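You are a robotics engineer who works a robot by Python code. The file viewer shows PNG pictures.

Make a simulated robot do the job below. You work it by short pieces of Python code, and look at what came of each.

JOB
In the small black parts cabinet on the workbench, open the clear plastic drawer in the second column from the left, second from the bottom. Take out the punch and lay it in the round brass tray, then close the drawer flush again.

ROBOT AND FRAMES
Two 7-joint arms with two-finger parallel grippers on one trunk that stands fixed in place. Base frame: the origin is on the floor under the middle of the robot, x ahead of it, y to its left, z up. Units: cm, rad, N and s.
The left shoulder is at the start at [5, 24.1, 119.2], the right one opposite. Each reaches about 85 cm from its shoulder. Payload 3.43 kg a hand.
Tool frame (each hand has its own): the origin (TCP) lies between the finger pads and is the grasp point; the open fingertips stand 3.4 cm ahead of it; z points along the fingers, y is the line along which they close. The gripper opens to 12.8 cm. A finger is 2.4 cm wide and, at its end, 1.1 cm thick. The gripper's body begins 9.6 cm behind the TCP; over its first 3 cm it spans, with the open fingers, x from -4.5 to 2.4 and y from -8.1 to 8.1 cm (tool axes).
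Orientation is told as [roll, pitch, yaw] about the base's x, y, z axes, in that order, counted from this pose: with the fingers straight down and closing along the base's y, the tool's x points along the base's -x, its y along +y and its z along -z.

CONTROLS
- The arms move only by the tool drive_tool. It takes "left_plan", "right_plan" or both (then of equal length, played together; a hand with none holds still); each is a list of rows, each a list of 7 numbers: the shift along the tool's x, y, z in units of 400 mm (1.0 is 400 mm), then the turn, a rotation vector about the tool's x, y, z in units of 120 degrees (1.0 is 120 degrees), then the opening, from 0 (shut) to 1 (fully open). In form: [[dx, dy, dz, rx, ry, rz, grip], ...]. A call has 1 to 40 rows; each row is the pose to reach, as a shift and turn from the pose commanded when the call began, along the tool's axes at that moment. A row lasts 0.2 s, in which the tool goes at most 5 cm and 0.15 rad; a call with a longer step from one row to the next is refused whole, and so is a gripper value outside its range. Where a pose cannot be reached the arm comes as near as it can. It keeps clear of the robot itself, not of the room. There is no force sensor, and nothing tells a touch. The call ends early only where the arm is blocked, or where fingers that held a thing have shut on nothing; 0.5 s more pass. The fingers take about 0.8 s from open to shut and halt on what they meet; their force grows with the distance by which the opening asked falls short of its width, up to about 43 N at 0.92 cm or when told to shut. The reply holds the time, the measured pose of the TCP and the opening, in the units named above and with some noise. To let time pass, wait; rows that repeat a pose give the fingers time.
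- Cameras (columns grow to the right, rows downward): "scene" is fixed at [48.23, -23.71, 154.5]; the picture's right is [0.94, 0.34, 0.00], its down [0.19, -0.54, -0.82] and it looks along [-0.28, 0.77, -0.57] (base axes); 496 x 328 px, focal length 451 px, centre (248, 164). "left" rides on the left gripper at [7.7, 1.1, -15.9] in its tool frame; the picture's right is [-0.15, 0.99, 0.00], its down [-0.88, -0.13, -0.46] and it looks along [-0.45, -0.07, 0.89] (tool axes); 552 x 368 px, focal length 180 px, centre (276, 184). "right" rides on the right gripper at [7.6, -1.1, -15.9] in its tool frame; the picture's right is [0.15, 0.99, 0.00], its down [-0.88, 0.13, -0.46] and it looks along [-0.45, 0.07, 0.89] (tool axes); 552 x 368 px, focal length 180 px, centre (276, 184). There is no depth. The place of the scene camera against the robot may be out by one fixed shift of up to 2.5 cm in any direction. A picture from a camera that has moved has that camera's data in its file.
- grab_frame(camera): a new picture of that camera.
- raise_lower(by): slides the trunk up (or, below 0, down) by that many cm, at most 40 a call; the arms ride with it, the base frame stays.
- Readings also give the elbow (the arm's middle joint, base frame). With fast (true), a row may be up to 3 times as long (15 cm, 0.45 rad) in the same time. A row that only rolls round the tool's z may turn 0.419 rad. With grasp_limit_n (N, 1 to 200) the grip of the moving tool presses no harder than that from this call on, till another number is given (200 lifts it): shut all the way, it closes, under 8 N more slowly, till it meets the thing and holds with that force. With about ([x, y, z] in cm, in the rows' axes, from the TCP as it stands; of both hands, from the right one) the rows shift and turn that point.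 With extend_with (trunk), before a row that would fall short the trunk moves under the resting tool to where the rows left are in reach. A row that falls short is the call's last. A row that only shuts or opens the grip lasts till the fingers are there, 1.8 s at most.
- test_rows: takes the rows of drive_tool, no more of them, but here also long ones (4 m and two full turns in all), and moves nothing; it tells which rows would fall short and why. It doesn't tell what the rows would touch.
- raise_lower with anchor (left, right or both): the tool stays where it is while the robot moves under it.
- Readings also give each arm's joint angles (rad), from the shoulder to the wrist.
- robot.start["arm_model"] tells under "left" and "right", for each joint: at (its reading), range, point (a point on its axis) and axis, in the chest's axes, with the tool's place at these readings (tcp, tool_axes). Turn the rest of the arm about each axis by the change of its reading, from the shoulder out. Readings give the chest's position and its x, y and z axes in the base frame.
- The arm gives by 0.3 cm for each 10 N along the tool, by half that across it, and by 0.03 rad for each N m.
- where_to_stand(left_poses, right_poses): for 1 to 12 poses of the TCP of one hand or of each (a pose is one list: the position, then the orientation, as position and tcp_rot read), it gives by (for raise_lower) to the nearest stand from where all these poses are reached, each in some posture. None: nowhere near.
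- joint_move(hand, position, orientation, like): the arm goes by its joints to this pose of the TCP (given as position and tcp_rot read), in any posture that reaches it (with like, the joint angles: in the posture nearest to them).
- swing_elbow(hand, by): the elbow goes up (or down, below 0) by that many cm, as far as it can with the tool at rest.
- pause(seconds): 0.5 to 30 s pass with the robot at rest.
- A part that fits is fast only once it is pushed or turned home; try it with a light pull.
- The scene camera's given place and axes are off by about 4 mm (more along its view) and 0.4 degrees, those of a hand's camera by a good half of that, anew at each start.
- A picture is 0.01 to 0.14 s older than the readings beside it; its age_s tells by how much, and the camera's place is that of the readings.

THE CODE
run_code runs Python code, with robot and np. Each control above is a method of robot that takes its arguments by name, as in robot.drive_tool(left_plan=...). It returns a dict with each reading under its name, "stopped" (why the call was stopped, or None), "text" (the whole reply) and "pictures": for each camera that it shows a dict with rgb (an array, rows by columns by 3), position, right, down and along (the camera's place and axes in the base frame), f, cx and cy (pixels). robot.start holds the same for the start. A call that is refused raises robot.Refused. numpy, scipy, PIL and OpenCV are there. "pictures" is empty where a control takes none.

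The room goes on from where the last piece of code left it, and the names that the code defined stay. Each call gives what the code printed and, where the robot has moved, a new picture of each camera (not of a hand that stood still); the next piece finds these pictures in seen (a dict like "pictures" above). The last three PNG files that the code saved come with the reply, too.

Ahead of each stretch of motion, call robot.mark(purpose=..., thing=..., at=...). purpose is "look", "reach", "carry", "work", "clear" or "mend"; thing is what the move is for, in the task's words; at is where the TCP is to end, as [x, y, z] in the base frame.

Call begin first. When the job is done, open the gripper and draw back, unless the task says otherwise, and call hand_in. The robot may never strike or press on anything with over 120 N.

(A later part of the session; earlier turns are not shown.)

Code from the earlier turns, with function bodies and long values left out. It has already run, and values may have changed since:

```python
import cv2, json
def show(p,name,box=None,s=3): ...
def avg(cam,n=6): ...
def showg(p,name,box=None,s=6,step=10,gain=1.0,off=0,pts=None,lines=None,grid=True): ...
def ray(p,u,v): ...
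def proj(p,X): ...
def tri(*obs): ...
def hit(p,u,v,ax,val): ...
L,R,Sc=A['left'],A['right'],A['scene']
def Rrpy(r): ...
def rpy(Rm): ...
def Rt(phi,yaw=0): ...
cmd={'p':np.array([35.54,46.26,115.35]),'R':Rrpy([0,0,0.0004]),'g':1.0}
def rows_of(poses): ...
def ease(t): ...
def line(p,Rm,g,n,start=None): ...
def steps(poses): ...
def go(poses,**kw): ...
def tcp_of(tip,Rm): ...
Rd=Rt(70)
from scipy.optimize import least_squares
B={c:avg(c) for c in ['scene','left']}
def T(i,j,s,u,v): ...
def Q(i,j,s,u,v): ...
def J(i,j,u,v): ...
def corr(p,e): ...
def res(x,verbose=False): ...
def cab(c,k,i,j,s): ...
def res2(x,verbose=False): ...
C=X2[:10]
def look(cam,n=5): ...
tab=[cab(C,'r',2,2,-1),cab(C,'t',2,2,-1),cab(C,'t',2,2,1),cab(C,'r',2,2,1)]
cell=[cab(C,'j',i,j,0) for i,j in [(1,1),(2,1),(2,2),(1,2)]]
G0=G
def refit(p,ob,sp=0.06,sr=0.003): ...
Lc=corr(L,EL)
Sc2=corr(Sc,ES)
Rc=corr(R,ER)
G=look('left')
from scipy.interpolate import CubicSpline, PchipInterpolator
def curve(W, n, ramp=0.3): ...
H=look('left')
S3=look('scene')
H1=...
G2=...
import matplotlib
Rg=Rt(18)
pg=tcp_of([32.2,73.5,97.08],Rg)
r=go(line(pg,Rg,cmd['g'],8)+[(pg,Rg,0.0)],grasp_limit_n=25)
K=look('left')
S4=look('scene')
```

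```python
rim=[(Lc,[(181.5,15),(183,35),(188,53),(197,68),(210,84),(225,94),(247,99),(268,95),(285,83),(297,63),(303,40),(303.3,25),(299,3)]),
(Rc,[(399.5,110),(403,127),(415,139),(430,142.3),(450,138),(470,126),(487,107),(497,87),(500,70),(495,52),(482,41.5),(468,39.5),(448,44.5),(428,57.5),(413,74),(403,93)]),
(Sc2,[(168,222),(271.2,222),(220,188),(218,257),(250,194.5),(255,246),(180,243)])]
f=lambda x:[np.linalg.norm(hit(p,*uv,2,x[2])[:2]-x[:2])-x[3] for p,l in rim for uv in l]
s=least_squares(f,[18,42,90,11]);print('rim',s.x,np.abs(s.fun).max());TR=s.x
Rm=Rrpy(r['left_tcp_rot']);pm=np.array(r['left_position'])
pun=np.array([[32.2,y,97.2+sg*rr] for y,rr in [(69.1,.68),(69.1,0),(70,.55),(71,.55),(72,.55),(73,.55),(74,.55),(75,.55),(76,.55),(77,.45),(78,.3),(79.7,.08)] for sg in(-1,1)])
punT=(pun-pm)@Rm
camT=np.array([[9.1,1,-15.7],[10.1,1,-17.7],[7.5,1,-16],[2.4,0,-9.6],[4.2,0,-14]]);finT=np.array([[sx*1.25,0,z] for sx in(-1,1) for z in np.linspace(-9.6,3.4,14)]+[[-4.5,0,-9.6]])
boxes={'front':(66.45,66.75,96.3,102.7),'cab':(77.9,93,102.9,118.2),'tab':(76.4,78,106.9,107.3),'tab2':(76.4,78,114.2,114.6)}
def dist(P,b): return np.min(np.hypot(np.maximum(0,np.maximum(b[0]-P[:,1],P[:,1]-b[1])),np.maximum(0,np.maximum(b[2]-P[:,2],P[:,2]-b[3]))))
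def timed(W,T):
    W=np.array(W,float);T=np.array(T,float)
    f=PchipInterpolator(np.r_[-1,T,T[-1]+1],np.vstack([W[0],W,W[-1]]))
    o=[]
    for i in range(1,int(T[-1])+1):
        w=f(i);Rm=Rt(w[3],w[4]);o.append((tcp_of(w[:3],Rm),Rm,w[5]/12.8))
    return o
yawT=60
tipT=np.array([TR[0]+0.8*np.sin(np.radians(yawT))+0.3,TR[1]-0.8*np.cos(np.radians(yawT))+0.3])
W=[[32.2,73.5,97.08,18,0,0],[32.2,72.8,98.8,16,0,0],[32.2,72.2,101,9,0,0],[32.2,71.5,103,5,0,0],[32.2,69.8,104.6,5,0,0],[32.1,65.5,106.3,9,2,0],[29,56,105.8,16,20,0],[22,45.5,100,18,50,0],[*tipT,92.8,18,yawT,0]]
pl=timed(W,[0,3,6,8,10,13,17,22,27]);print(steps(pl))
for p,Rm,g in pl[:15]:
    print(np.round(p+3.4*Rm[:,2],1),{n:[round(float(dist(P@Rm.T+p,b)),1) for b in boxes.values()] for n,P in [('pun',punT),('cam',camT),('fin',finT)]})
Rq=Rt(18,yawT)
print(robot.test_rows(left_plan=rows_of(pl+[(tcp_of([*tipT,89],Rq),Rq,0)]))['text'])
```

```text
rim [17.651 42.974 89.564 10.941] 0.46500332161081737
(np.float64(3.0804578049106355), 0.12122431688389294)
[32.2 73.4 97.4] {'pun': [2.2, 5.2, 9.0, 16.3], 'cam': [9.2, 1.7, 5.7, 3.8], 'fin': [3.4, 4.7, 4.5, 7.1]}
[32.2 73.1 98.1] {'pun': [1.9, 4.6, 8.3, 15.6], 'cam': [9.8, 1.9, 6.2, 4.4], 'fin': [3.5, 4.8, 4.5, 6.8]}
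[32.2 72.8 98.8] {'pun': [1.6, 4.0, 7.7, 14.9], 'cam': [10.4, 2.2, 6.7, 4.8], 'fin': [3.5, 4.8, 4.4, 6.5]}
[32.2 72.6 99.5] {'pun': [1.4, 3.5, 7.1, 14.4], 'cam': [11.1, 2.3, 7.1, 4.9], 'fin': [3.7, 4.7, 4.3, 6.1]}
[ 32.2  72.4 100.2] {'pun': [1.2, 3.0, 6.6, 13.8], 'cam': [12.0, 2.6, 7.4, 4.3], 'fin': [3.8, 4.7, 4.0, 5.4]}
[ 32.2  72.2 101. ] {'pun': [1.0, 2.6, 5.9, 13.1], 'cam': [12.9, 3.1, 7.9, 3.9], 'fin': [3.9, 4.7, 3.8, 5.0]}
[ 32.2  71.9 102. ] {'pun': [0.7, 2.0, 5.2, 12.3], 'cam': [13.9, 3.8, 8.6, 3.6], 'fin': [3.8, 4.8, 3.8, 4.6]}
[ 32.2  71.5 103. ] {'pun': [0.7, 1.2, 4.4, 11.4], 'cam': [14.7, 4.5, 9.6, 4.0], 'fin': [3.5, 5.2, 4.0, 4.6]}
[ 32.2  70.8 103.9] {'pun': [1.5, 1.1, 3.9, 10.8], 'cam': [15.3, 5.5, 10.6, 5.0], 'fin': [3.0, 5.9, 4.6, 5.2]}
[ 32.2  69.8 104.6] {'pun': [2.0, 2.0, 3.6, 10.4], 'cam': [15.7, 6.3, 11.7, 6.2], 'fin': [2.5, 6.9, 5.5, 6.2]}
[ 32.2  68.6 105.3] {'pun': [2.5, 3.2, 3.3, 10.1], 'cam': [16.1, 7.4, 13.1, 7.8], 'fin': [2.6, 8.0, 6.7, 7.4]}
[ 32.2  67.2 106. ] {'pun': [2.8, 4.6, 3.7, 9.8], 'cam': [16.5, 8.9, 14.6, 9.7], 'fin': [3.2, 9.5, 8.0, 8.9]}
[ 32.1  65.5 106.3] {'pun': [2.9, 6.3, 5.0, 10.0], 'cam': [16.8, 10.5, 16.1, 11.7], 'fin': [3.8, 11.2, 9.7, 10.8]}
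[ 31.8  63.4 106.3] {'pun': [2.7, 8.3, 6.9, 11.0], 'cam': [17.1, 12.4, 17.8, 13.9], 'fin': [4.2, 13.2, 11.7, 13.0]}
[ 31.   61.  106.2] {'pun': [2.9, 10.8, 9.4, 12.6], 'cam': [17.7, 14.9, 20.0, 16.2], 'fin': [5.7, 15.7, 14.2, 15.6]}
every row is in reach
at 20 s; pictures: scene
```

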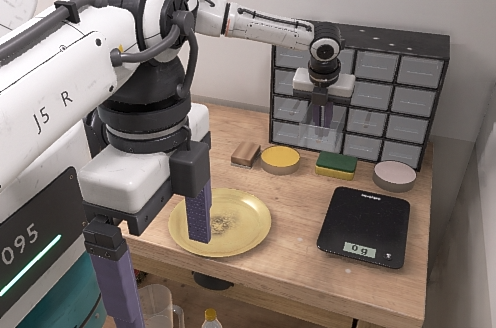

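```python
W=[[32.2,73.5,97.08,18,0,0],[32.2,72.9,98.8,16,0,0],[32.2,72.4,101,8.5,0,0],[32.2,71.7,103,4,0,0],[32.2,69.9,104.5,4,0,0],[32.1,65.5,106.3,9,2,0],[29,56,105.8,16,20,0],[22,45.5,100,18,50,0],[*tipT,92.8,18,yawT,0]]
pl=timed(W,[0,3,6,8,10,13,17,22,27])
robot.mark(purpose="carry",thing="punch to the round brass tray",at=tcp_of([*tipT,89.1],Rq).tolist())
r=go(pl)
M=look('left');S5=look('scene')
showg(M,'a.png',(170,60,390,250),6,gain=1.0,off=0)
showg(S5,'b.png',(160,160,290,270),9)
```

```text
t: 25.4
left_position: [19.49, 42.34, 96.04]
left_tcp_rot: [-0.006, 0.312, -0.526]
left_grip_width: 0.97
left_joint angles: [0.155, 2.159, -0.515, 2.409, 1.799, -1.253, 0.035]
left_elbow: [4.04, 50.58, 135.79]
right_position: [30.25, 3.12, 121.14]
right_tcp_rot: [0.001, 0.001, 0.0]
right_grip_width: 12.83
right_joint angles: [2.295, 0.143, -1.501, 1.621, 2.3, -1.684, 1.546]
right_elbow: [27.87, -26.77, 139.9]
left joints allow a turn about the tool's z of: [2.967, -3.142]
trunk travel left (down, up): [-36.4, 3.7]
chest position: [0.01, 0.05, 119.36]
chest axes: [[1.0, 0.0, 0.0002], [0.0, 1.0, -0.0001], [-0.0002, 0.0001, 1.0]]
stopped None cmd [19.554 42.348 96.034] [0.0, 0.314, -0.524]
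at 25 s; pictures: scene, left, a.png, b.png
```

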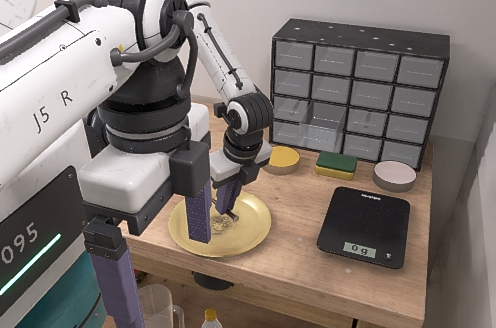

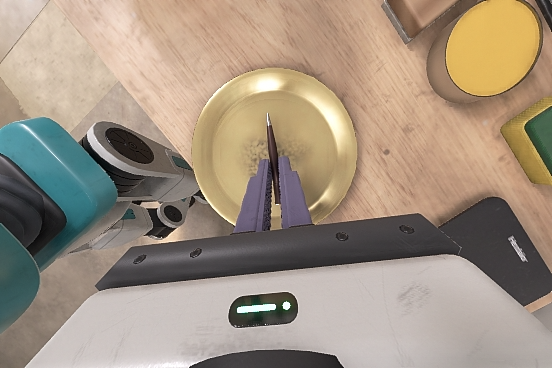

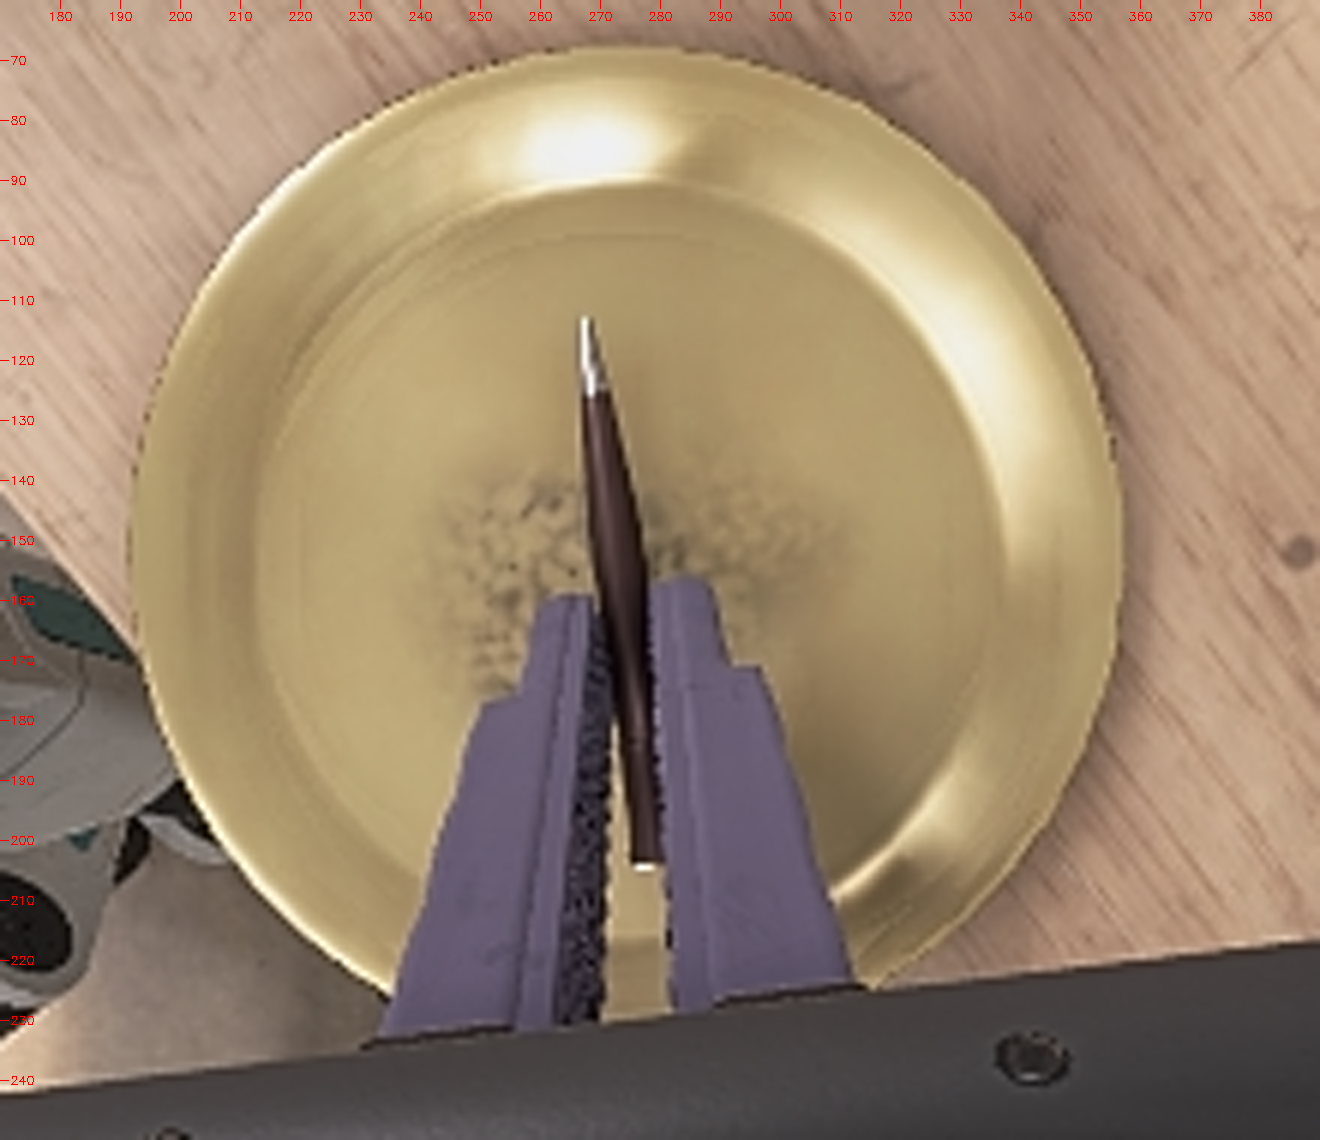

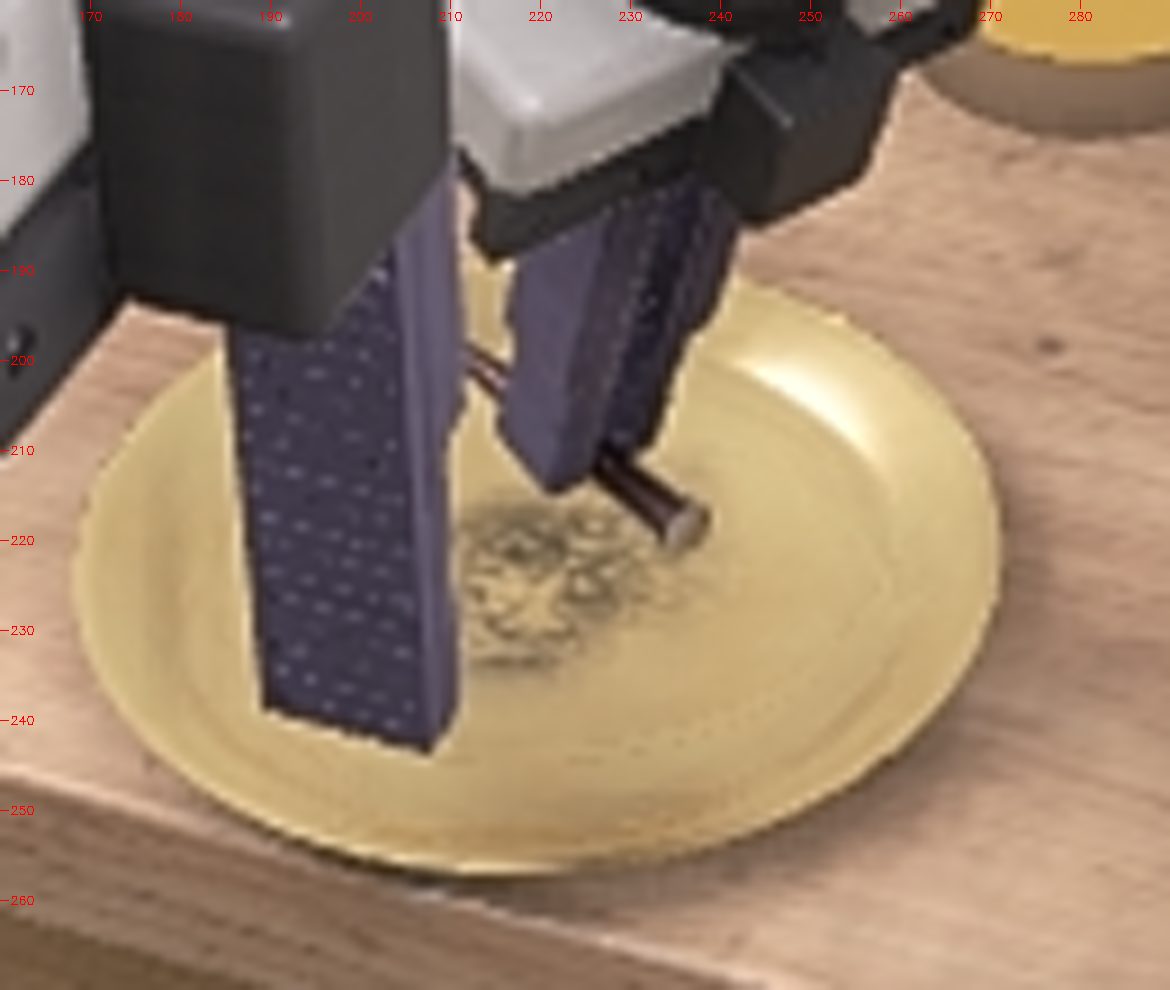

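```python
print('knot',tri((M,386.5,152),(Lc,313.3,77.2),(Rc,467.2,139.6),(S5,276.6,198.3)),tri((M,386.5,152),(Lc,313.3,77.2)),tri((M,386.5,152),(S5,276.6,198.3)))
def ortho(p,z,c,h,n=120):
    g=np.linspace(-h,h,n);XX,YY=np.meshgrid(c[0]+g,c[1]+g)
    D=np.stack([XX,YY,np.full_like(XX,z)],-1)-p['position'];zz=D@p['along']
    u=p['cx']+p['f']*(D@p['right'])/zz-0.5;v=p['cy']+p['f']*(D@p['down'])/zz-0.5
    return cv2.remap(np.asarray(p['rgb'],np.float32).mean(2),u.astype(np.float32),v.astype(np.float32),cv2.INTER_CUBIC)
def hp(a): 
    a=cv2.GaussianBlur(a,(0,0),2)-cv2.GaussianBlur(a,(0,0),12);return (a-a.mean())/a.std()
zs=np.arange(87.4,89.6,0.05)
for nm,c,h,prs in [('tray',(17.7,42.5),4,[(Lc,Sc2),(Lc,Rc)]),('bench',(26,57),3.5,[(Lc,Sc2),(Lc,Rc),(M,Sc2),(M,Lc),(M,Rc)]),('tray part',(16,40.3),1.3,[(M,Sc2),(M,Lc),(M,Rc)])]:
    o=[]
    for a,b in prs:
        sc=[(hp(ortho(a,z,c,h))*hp(ortho(b,z,c,h))).mean() for z in zs];o.append((round(float(zs[np.argmax(sc)]),2),round(float(max(sc)),2)))
    print(nm,o)
print('head',tri((M,278.5,204.3),(S5,236,218.3)))
Rm=Rrpy(r['left_tcp_rot']);pm=np.array(r['left_position']);print((punT@Rm.T+pm)[[2,-1]])
```

```text
knot (array([26.4 , 55.6 , 88.18]), [[-0.2, 0.1], [0.0, -0.4], [0.2, 0.2], [0.1, 0.2]]) (array([26.45, 55.64, 88.08]), [[-0.1, 0.3], [0.2, -0.1]]) (array([26.37, 55.6 , 88.24]), [[-0.1, -0.0], [0.0, -0.0]])
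tray [(88.55, 0.47), (88.45, 0.75)]
bench [(88.15, 0.75), (88.15, 0.78), (88.2, 0.78), (88.1, 0.96), (88.15, 0.78)]
tray part [(88.0, 0.15), (88.65, 0.83), (88.4, 0.59)]
head (array([22.28, 40.61, 93.3 ]), [[-0.2, -0.1], [0.2, -0.0]])
[[22.391 40.646 92.85 ]
 [13.199 45.925 92.899]]
at 25 s; pictures: none, as the robot has not moved
```

```python
pp=tcp_of([*tipT,89.1],Rq)
robot.mark(purpose="carry",thing="punch to the round brass tray",at=pp.tolist())
r=go(line(pp,Rq,0.0,6)+[(pp,Rq,2.6/12.8)])
M2=look('left');S6=look('scene')
showg(M2,'a.png',(170,60,390,250),5)
showg(S6,'b.png',(160,160,290,270),8)
```

```text
t: 27.2
left_position: [19.5, 42.24, 92.32]
left_tcp_rot: [0.001, 0.314, -0.522]
left_grip_width: 2.56
left_joint angles: [0.042, 2.068, -0.517, 2.403, 1.656, -1.215, 0.129]
left_elbow: [6.22, 51.72, 133.67]
right_position: [30.26, 3.11, 121.13]
right_tcp_rot: [0.001, 0.001, 0.0]
right_grip_width: 12.83
right_joint angles: [2.295, 0.143, -1.501, 1.621, 2.3, -1.684, 1.546]
right_elbow: [27.87, -26.77, 139.9]
left joints allow a turn about the tool's z of: [3.142, -2.967]
trunk travel left (down, up): [-36.4, 3.7]
chest position: [0.02, 0.04, 119.36]
chest axes: [[1.0, 0.0, 0.0], [0.0, 1.0, 0.0], [0.0, 0.0, 1.0]]
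stopped None cmd [19.554 42.348 92.334] [0.0, 0.314, -0.524]
at 27 s; pictures: scene, left, a.png, b.png
```

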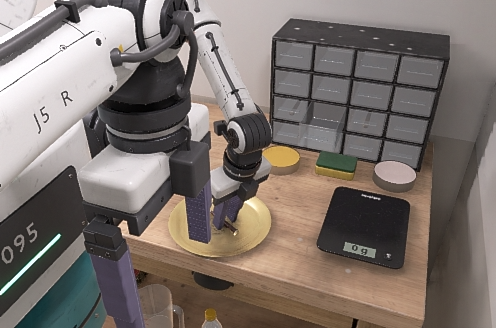

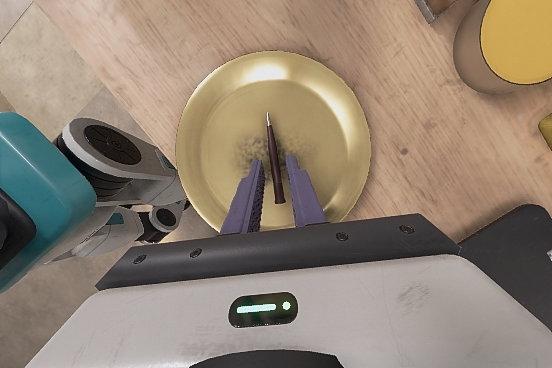

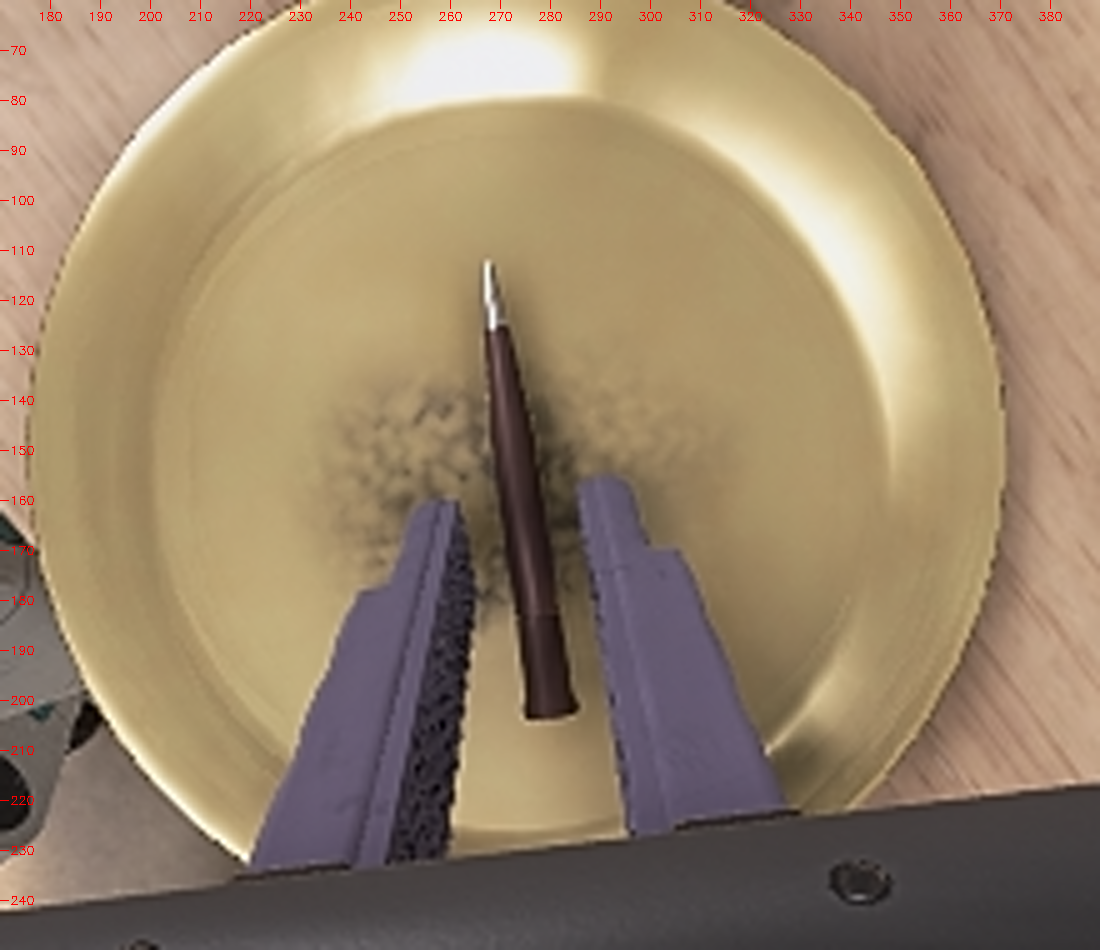

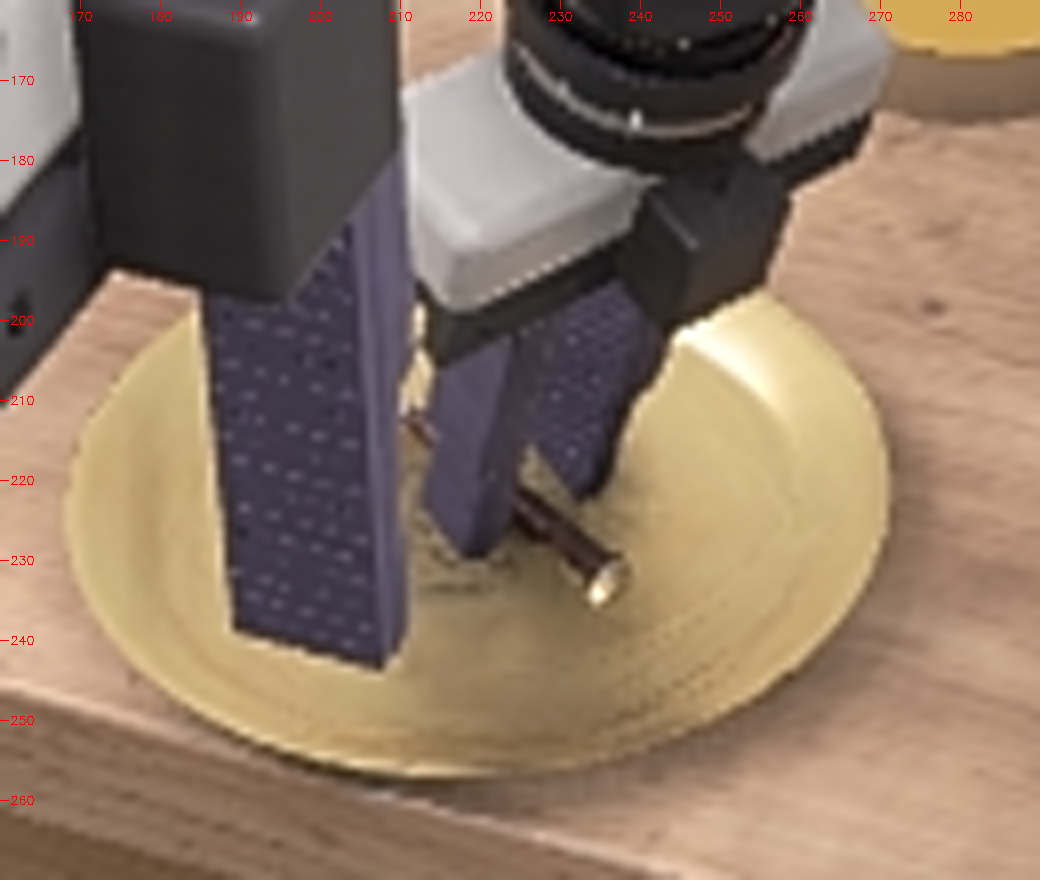

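```python
W=[[*tipT,89.1,18,60,2.6],[tipT[0]+0.3,tipT[1],92.5,18,60,2.6],[23,48.5,98,36,40,2.6],[30.5,58.5,99.9,64,8,2.6],[32.22,63.3,99.9,70,0,2.6]]
pl=curve(W,17,ramp=0.25);print(steps(pl))
shut=tcp_of([32.22,76.4,99.9],Rd)
t=robot.test_rows(left_plan=rows_of(pl+[(shut,Rd,.2)]))['text'];print(t)
if 'every row' in t and steps(pl)[1]<0.15:
    robot.mark(purpose="reach",thing="front tab of the open drawer",at=pl[-1][0].tolist())
    r=go(pl)
    N=look('left');S7=look('scene')
    showg(N,'a.png',(190,80,360,215),8,gain=1.6,off=20,pts=[t+[0,-11.45,0] for t in tab]+cell)
    showg(S7,'b.png',(160,90,380,270),6)
```

```text
(np.float64(2.161961643265074), 0.14659077990701258)
every row is in reach
t: 30.9
left_position: [32.33, 60.06, 101.01]
left_tcp_rot: [-0.004, 1.219, -1.57]
left_grip_width: 2.56
left_joint angles: [-0.646, 2.29, -0.098, 2.159, 0.935, -1.627, -0.415]
left_elbow: [18.74, 47.44, 134.38]
right_position: [30.26, 3.13, 121.13]
right_tcp_rot: [0.001, 0.001, 0.0]
right_grip_width: 12.83
right_joint angles: [2.295, 0.143, -1.499, 1.618, 2.3, -1.686, 1.546]
right_elbow: [28.03, -26.63, 140.12]
left joints allow a turn about the tool's z of: [2.618, -3.84]
trunk travel left (down, up): [-36.4, 3.7]
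chest position: [-0.04, 0.11, 119.25]
chest axes: [[1.0, 0.0, 0.0], [0.0, 1.0, -0.0002], [0.0, 0.0002, 1.0]]
stopped None cmd [ 32.22   60.105 101.063] [0.0, 1.222, -1.571]
at 31 s; pictures: scene, left, a.png, b.png
```

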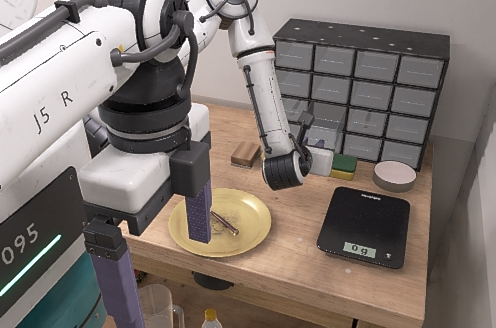

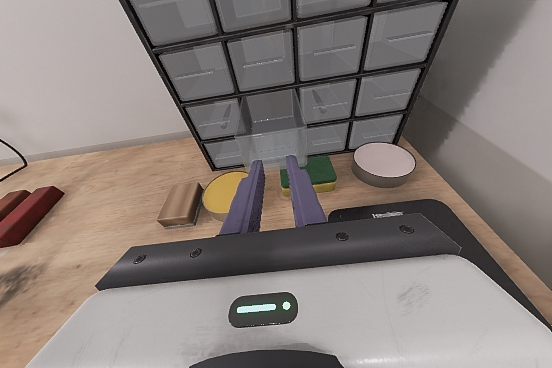

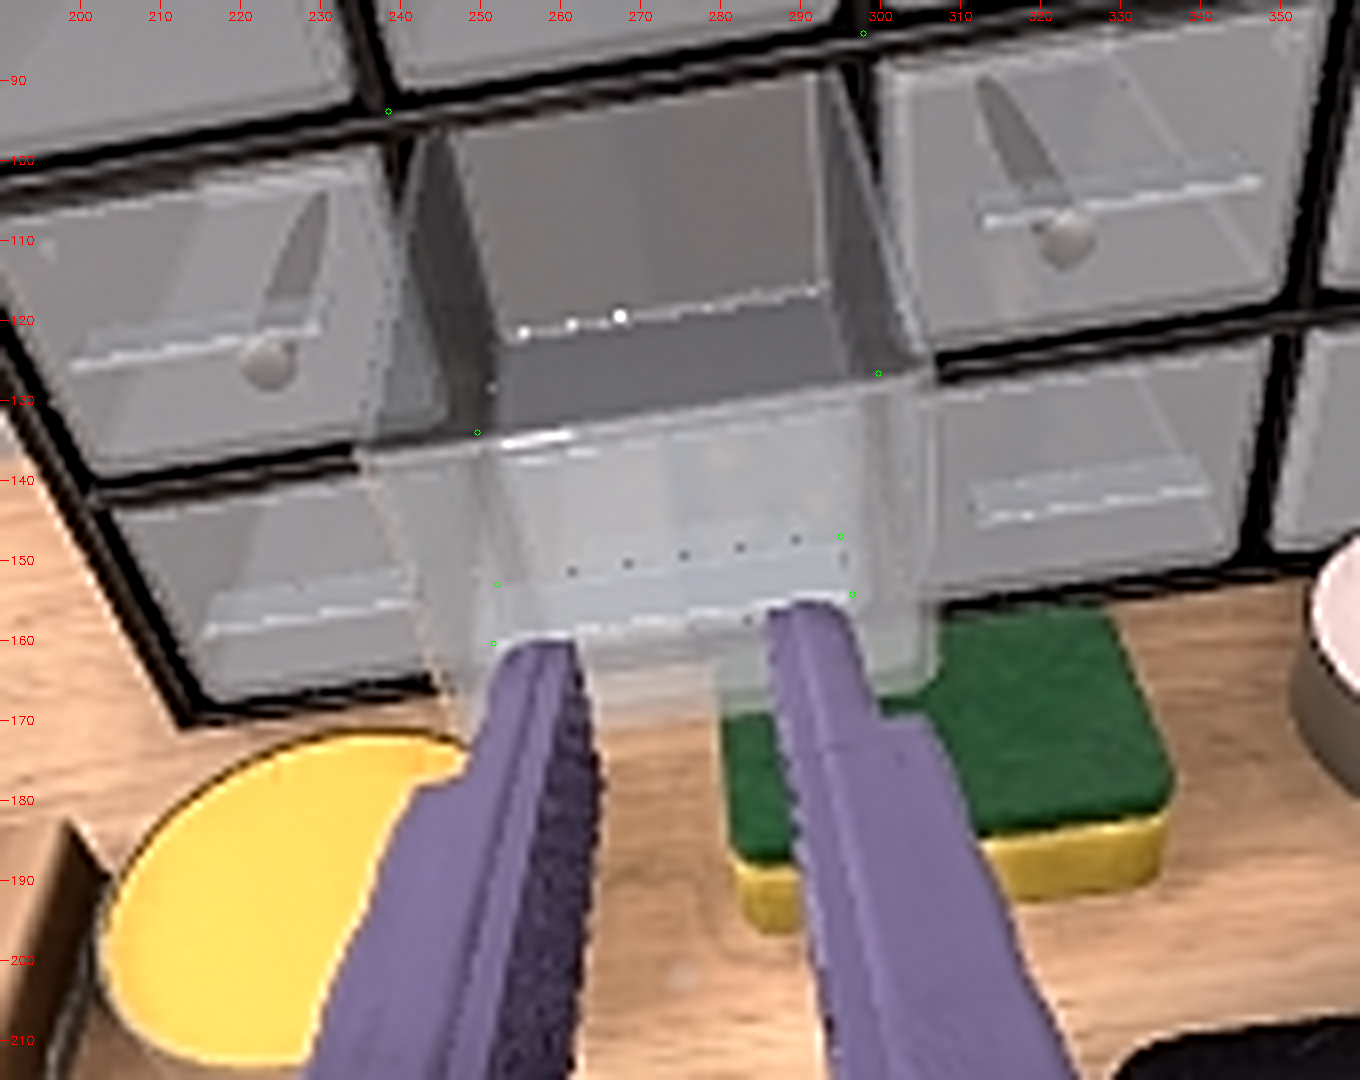

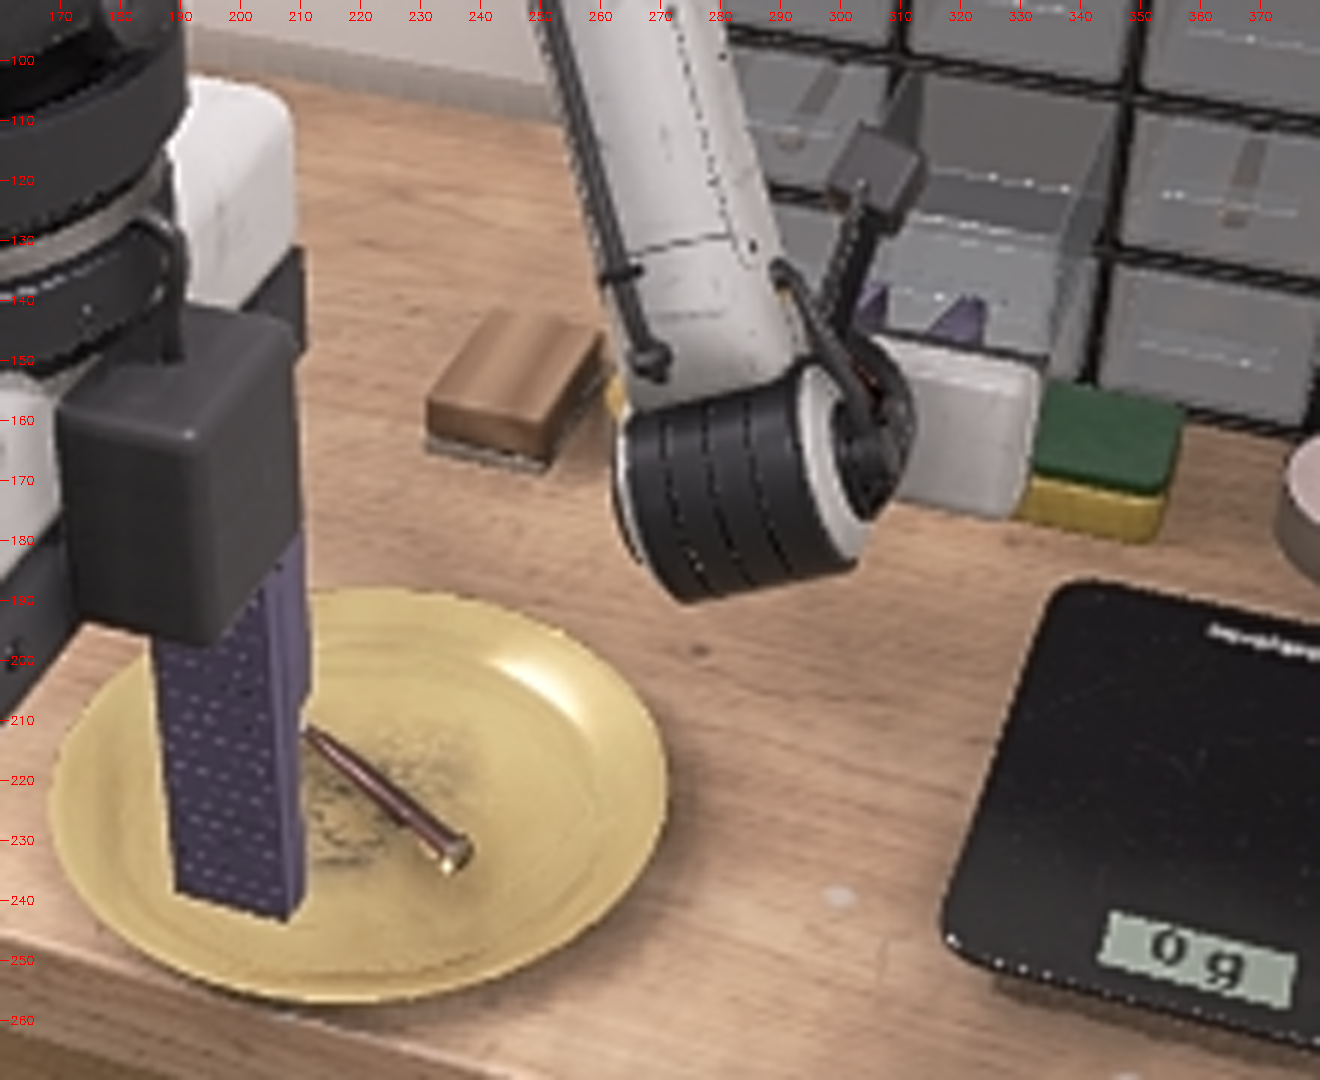

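```python
shut=tcp_of([32.18,76.42,99.9],Rd)
robot.mark(purpose="work",thing="push the drawer shut, flush",at=shut.tolist())
r=go(line(shut,Rd,cmd['g'],17))
O=look('left');S8=look('scene')
showg(O,'a.png',(170,110,390,215),7,gain=1.8,off=25,pts=tab+cell+[cab(C,k,i,2,s) for k in 'tr' for i in(1,3) for s in(-1,1)])
showg(S8,'b.png',(300,90,400,150),12,gain=1.6,off=20)
showg(B['scene'],'c.png',(300,90,400,150),12,gain=1.6,off=20)
```

```text
t: 34.8
left_position: [32.31, 73.22, 101.04]
left_tcp_rot: [-0.004, 1.22, -1.578]
left_grip_width: 2.56
left_joint angles: [-0.487, 2.187, -0.41, 1.866, 0.756, -1.295, -0.613]
left_elbow: [14.82, 49.75, 133.52]
right_position: [30.26, 3.12, 121.13]
right_tcp_rot: [0.001, 0.001, 0.0]
right_grip_width: 12.83
right_joint angles: [2.295, 0.143, -1.499, 1.618, 2.3, -1.688, 1.546]
right_elbow: [28.03, -26.63, 140.12]
left joints allow a turn about the tool's z of: [2.618, -4.014]
trunk travel left (down, up): [-36.4, 3.7]
chest position: [-0.04, 0.11, 119.25]
chest axes: [[1.0, 0.0, 0.0], [0.0, 1.0, -0.0001], [0.0, 0.0001, 1.0]]
stopped None cmd [ 32.18   73.225 101.063] [0.0, 1.222, -1.571]
at 35 s; pictures: scene, left, a.png, b.png, c.png
```

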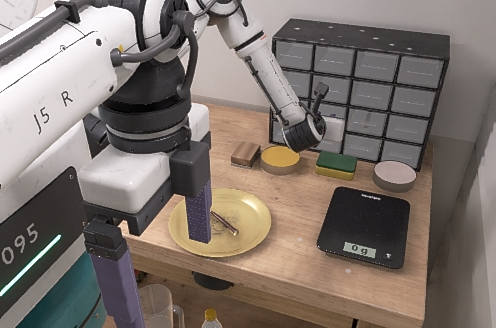

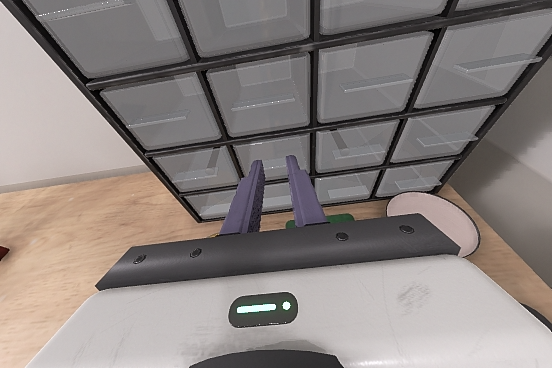

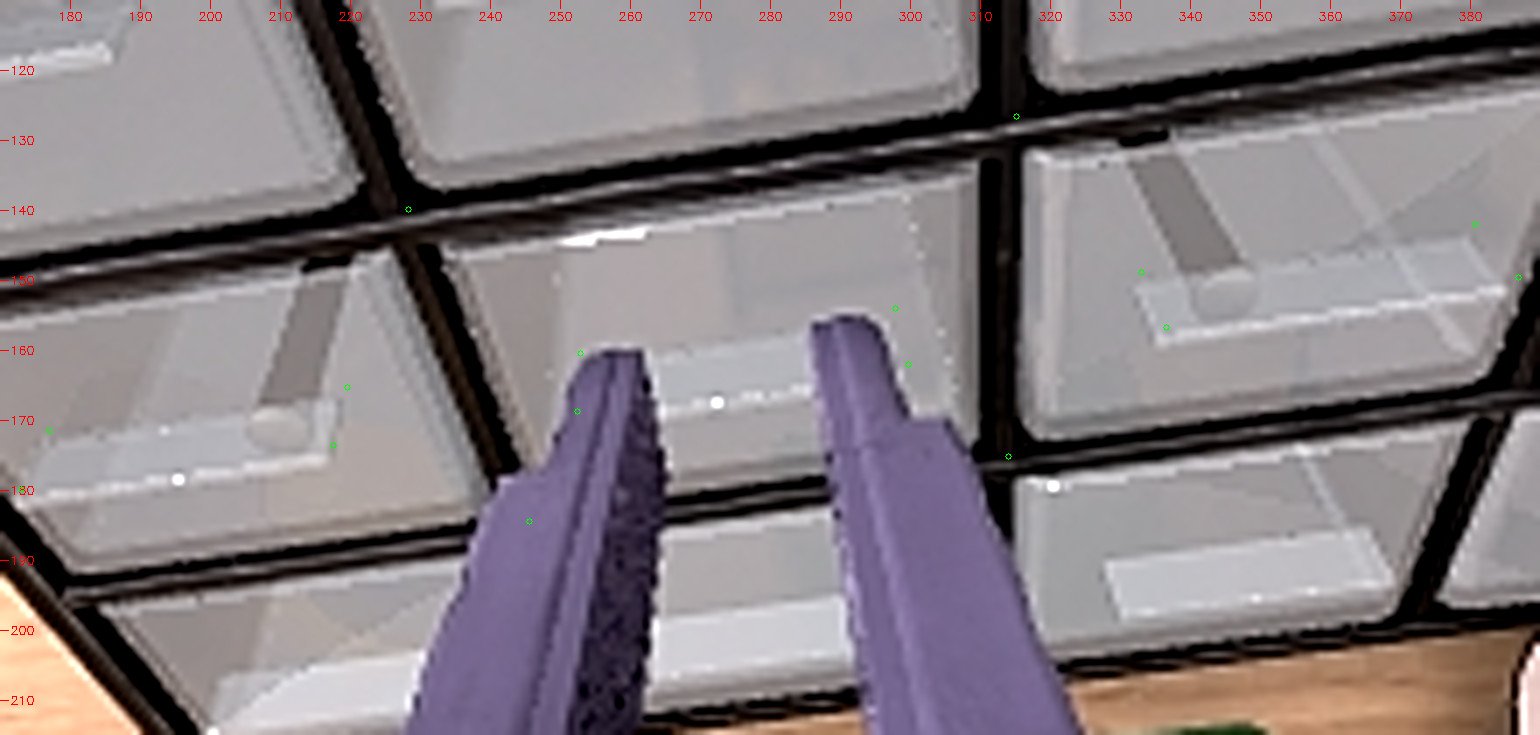

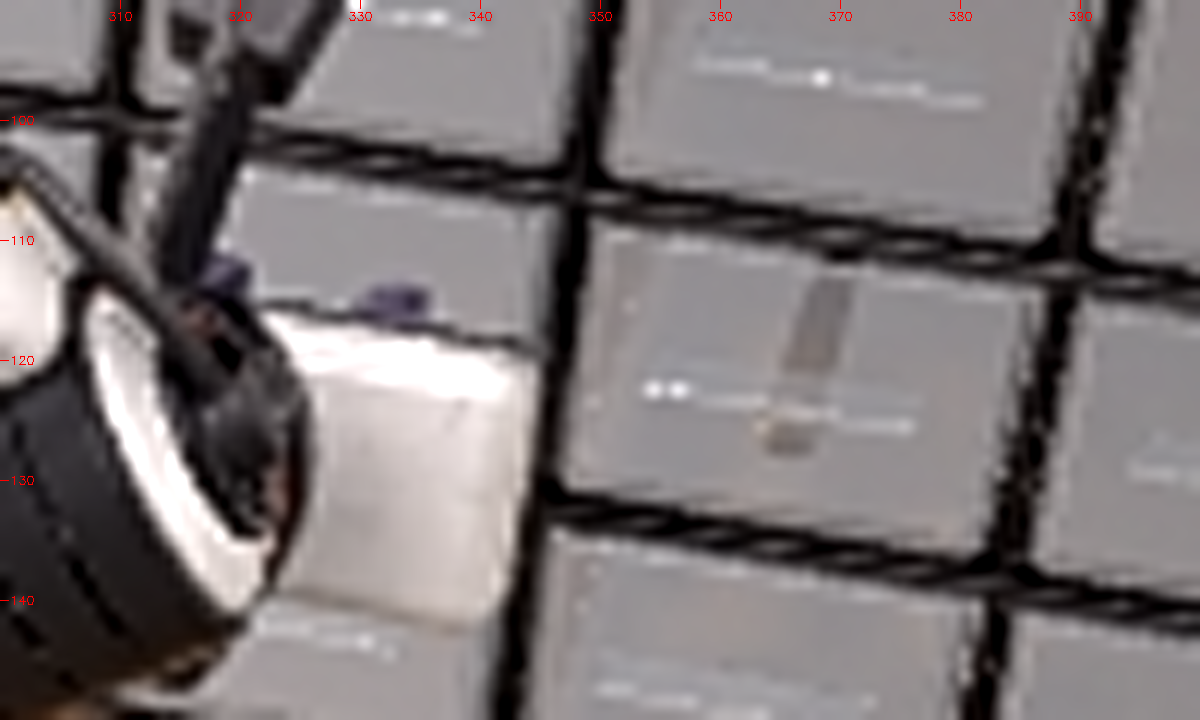

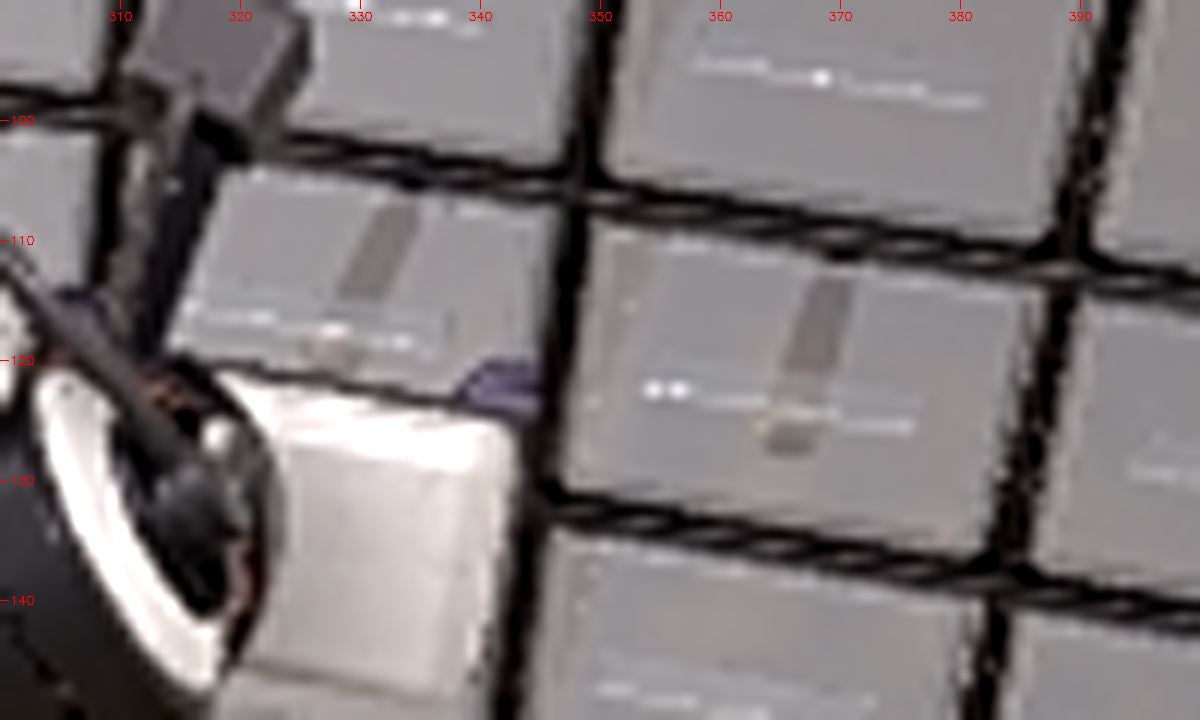

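```python
def ridge(p,us,vf,w=2):
    g=np.asarray(p['rgb'],float).mean(2);o=[]
    for u in us:
        v=int(vf(u+.5));c=g[v-w:v+w+1,u];k=np.argmax(c)+v-w
        a,b,d=g[k-1,u],g[k,u],g[k+1,u]
        o.append((u+.5,k+.5+0.5*(a-d)/(a-2*b+d-1e-9)))
    return np.array(o)
def chk(p,ul,um,ur,vf):
    nb=ridge(p,list(ul)+list(ur),vf);m=ridge(p,um,vf);co=np.polyfit(nb[:,0],nb[:,1],1)
    return round(float(np.mean(m[:,1]-np.polyval(co,m[:,0]))),2),round(float(np.std(nb[:,1]-np.polyval(co,nb[:,0]))),2)
print('tab now px',chk(O,range(178,204),range(266,285),range(340,380),lambda u:178.5-(u-195.5)*0.143))
print('rim now px',chk(O,range(172,210),range(240,305),range(342,385),lambda u:144.5-(u-252)*0.158))
print('tab before px',chk(G0,range(175,200),range(266,285),range(342,380),lambda u:172.5-(u-258.5)*0.135))
print('rim before px',chk(G0,range(172,208),list(range(240,268))+list(range(282,305)),range(344,385),lambda u:146.5-(u-252)*0.157))
print('px per cm',proj(O,[32.2,75.4,100])-proj(O,[32.2,76.4,100]))
```

```text
tab now px (0.15, 0.19)
rim now px (0.1, 0.16)
tab before px (-0.03, 0.19)
rim before px (-0.06, 0.16)
px per cm [0.484 5.953]
at 35 s; pictures: none, as the robot has not moved
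```

```python
W=[[32.18,76.42,99.9,70,0,2.6],[32.18,74.2,100.3,70,0,2.6],[32.4,67,104,64,0,8],[32.8,60,109,56,0,12.8]]
pl=curve(W,11);print(steps(pl))
t=robot.test_rows(left_plan=rows_of(pl))['text'];print(t)
if 'every row' in t:
    robot.mark(purpose="clear",thing="closed drawer",at=pl[-1][0].tolist())
    r=go(pl)
    Z=look('left');S9=look('scene')
    showg(Z,'a.png',(150,10,450,180),5,gain=1.5,off=15,grid=False)
    showg(S9,'b.png',(160,10,460,280),5,grid=False)
```

```text
(np.float64(2.2671511023959083), 0.03728262922265115)
every row is in reach
t: 37.3
left_position: [32.71, 57.2, 110.96]
left_tcp_rot: [0.01, 0.976, -1.564]
left_grip_width: 12.8
left_joint angles: [-0.086, 2.292, -0.127, 2.199, 1.258, -1.58, -0.859]
left_elbow: [8.69, 47.84, 139.24]
right_position: [30.26, 3.12, 121.13]
right_tcp_rot: [-0.001, 0.001, 0.0]
right_grip_width: 12.83
right_joint angles: [2.295, 0.143, -1.499, 1.618, 2.3, -1.686, 1.546]
right_elbow: [28.17, -26.41, 140.02]
left joints allow a turn about the tool's z of: [2.094, -4.014]
trunk travel left (down, up): [-36.4, 3.7]
chest position: [-0.04, 0.1, 119.27]
chest axes: [[1.0, 0.0, 0.0], [0.0, 1.0, 0.0], [0.0, 0.0, 1.0]]
stopped None cmd [ 32.8    57.181 110.901] [0.0, 0.977, -1.571]
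at 37 s; pictures: scene, left, a.png, b.png
```

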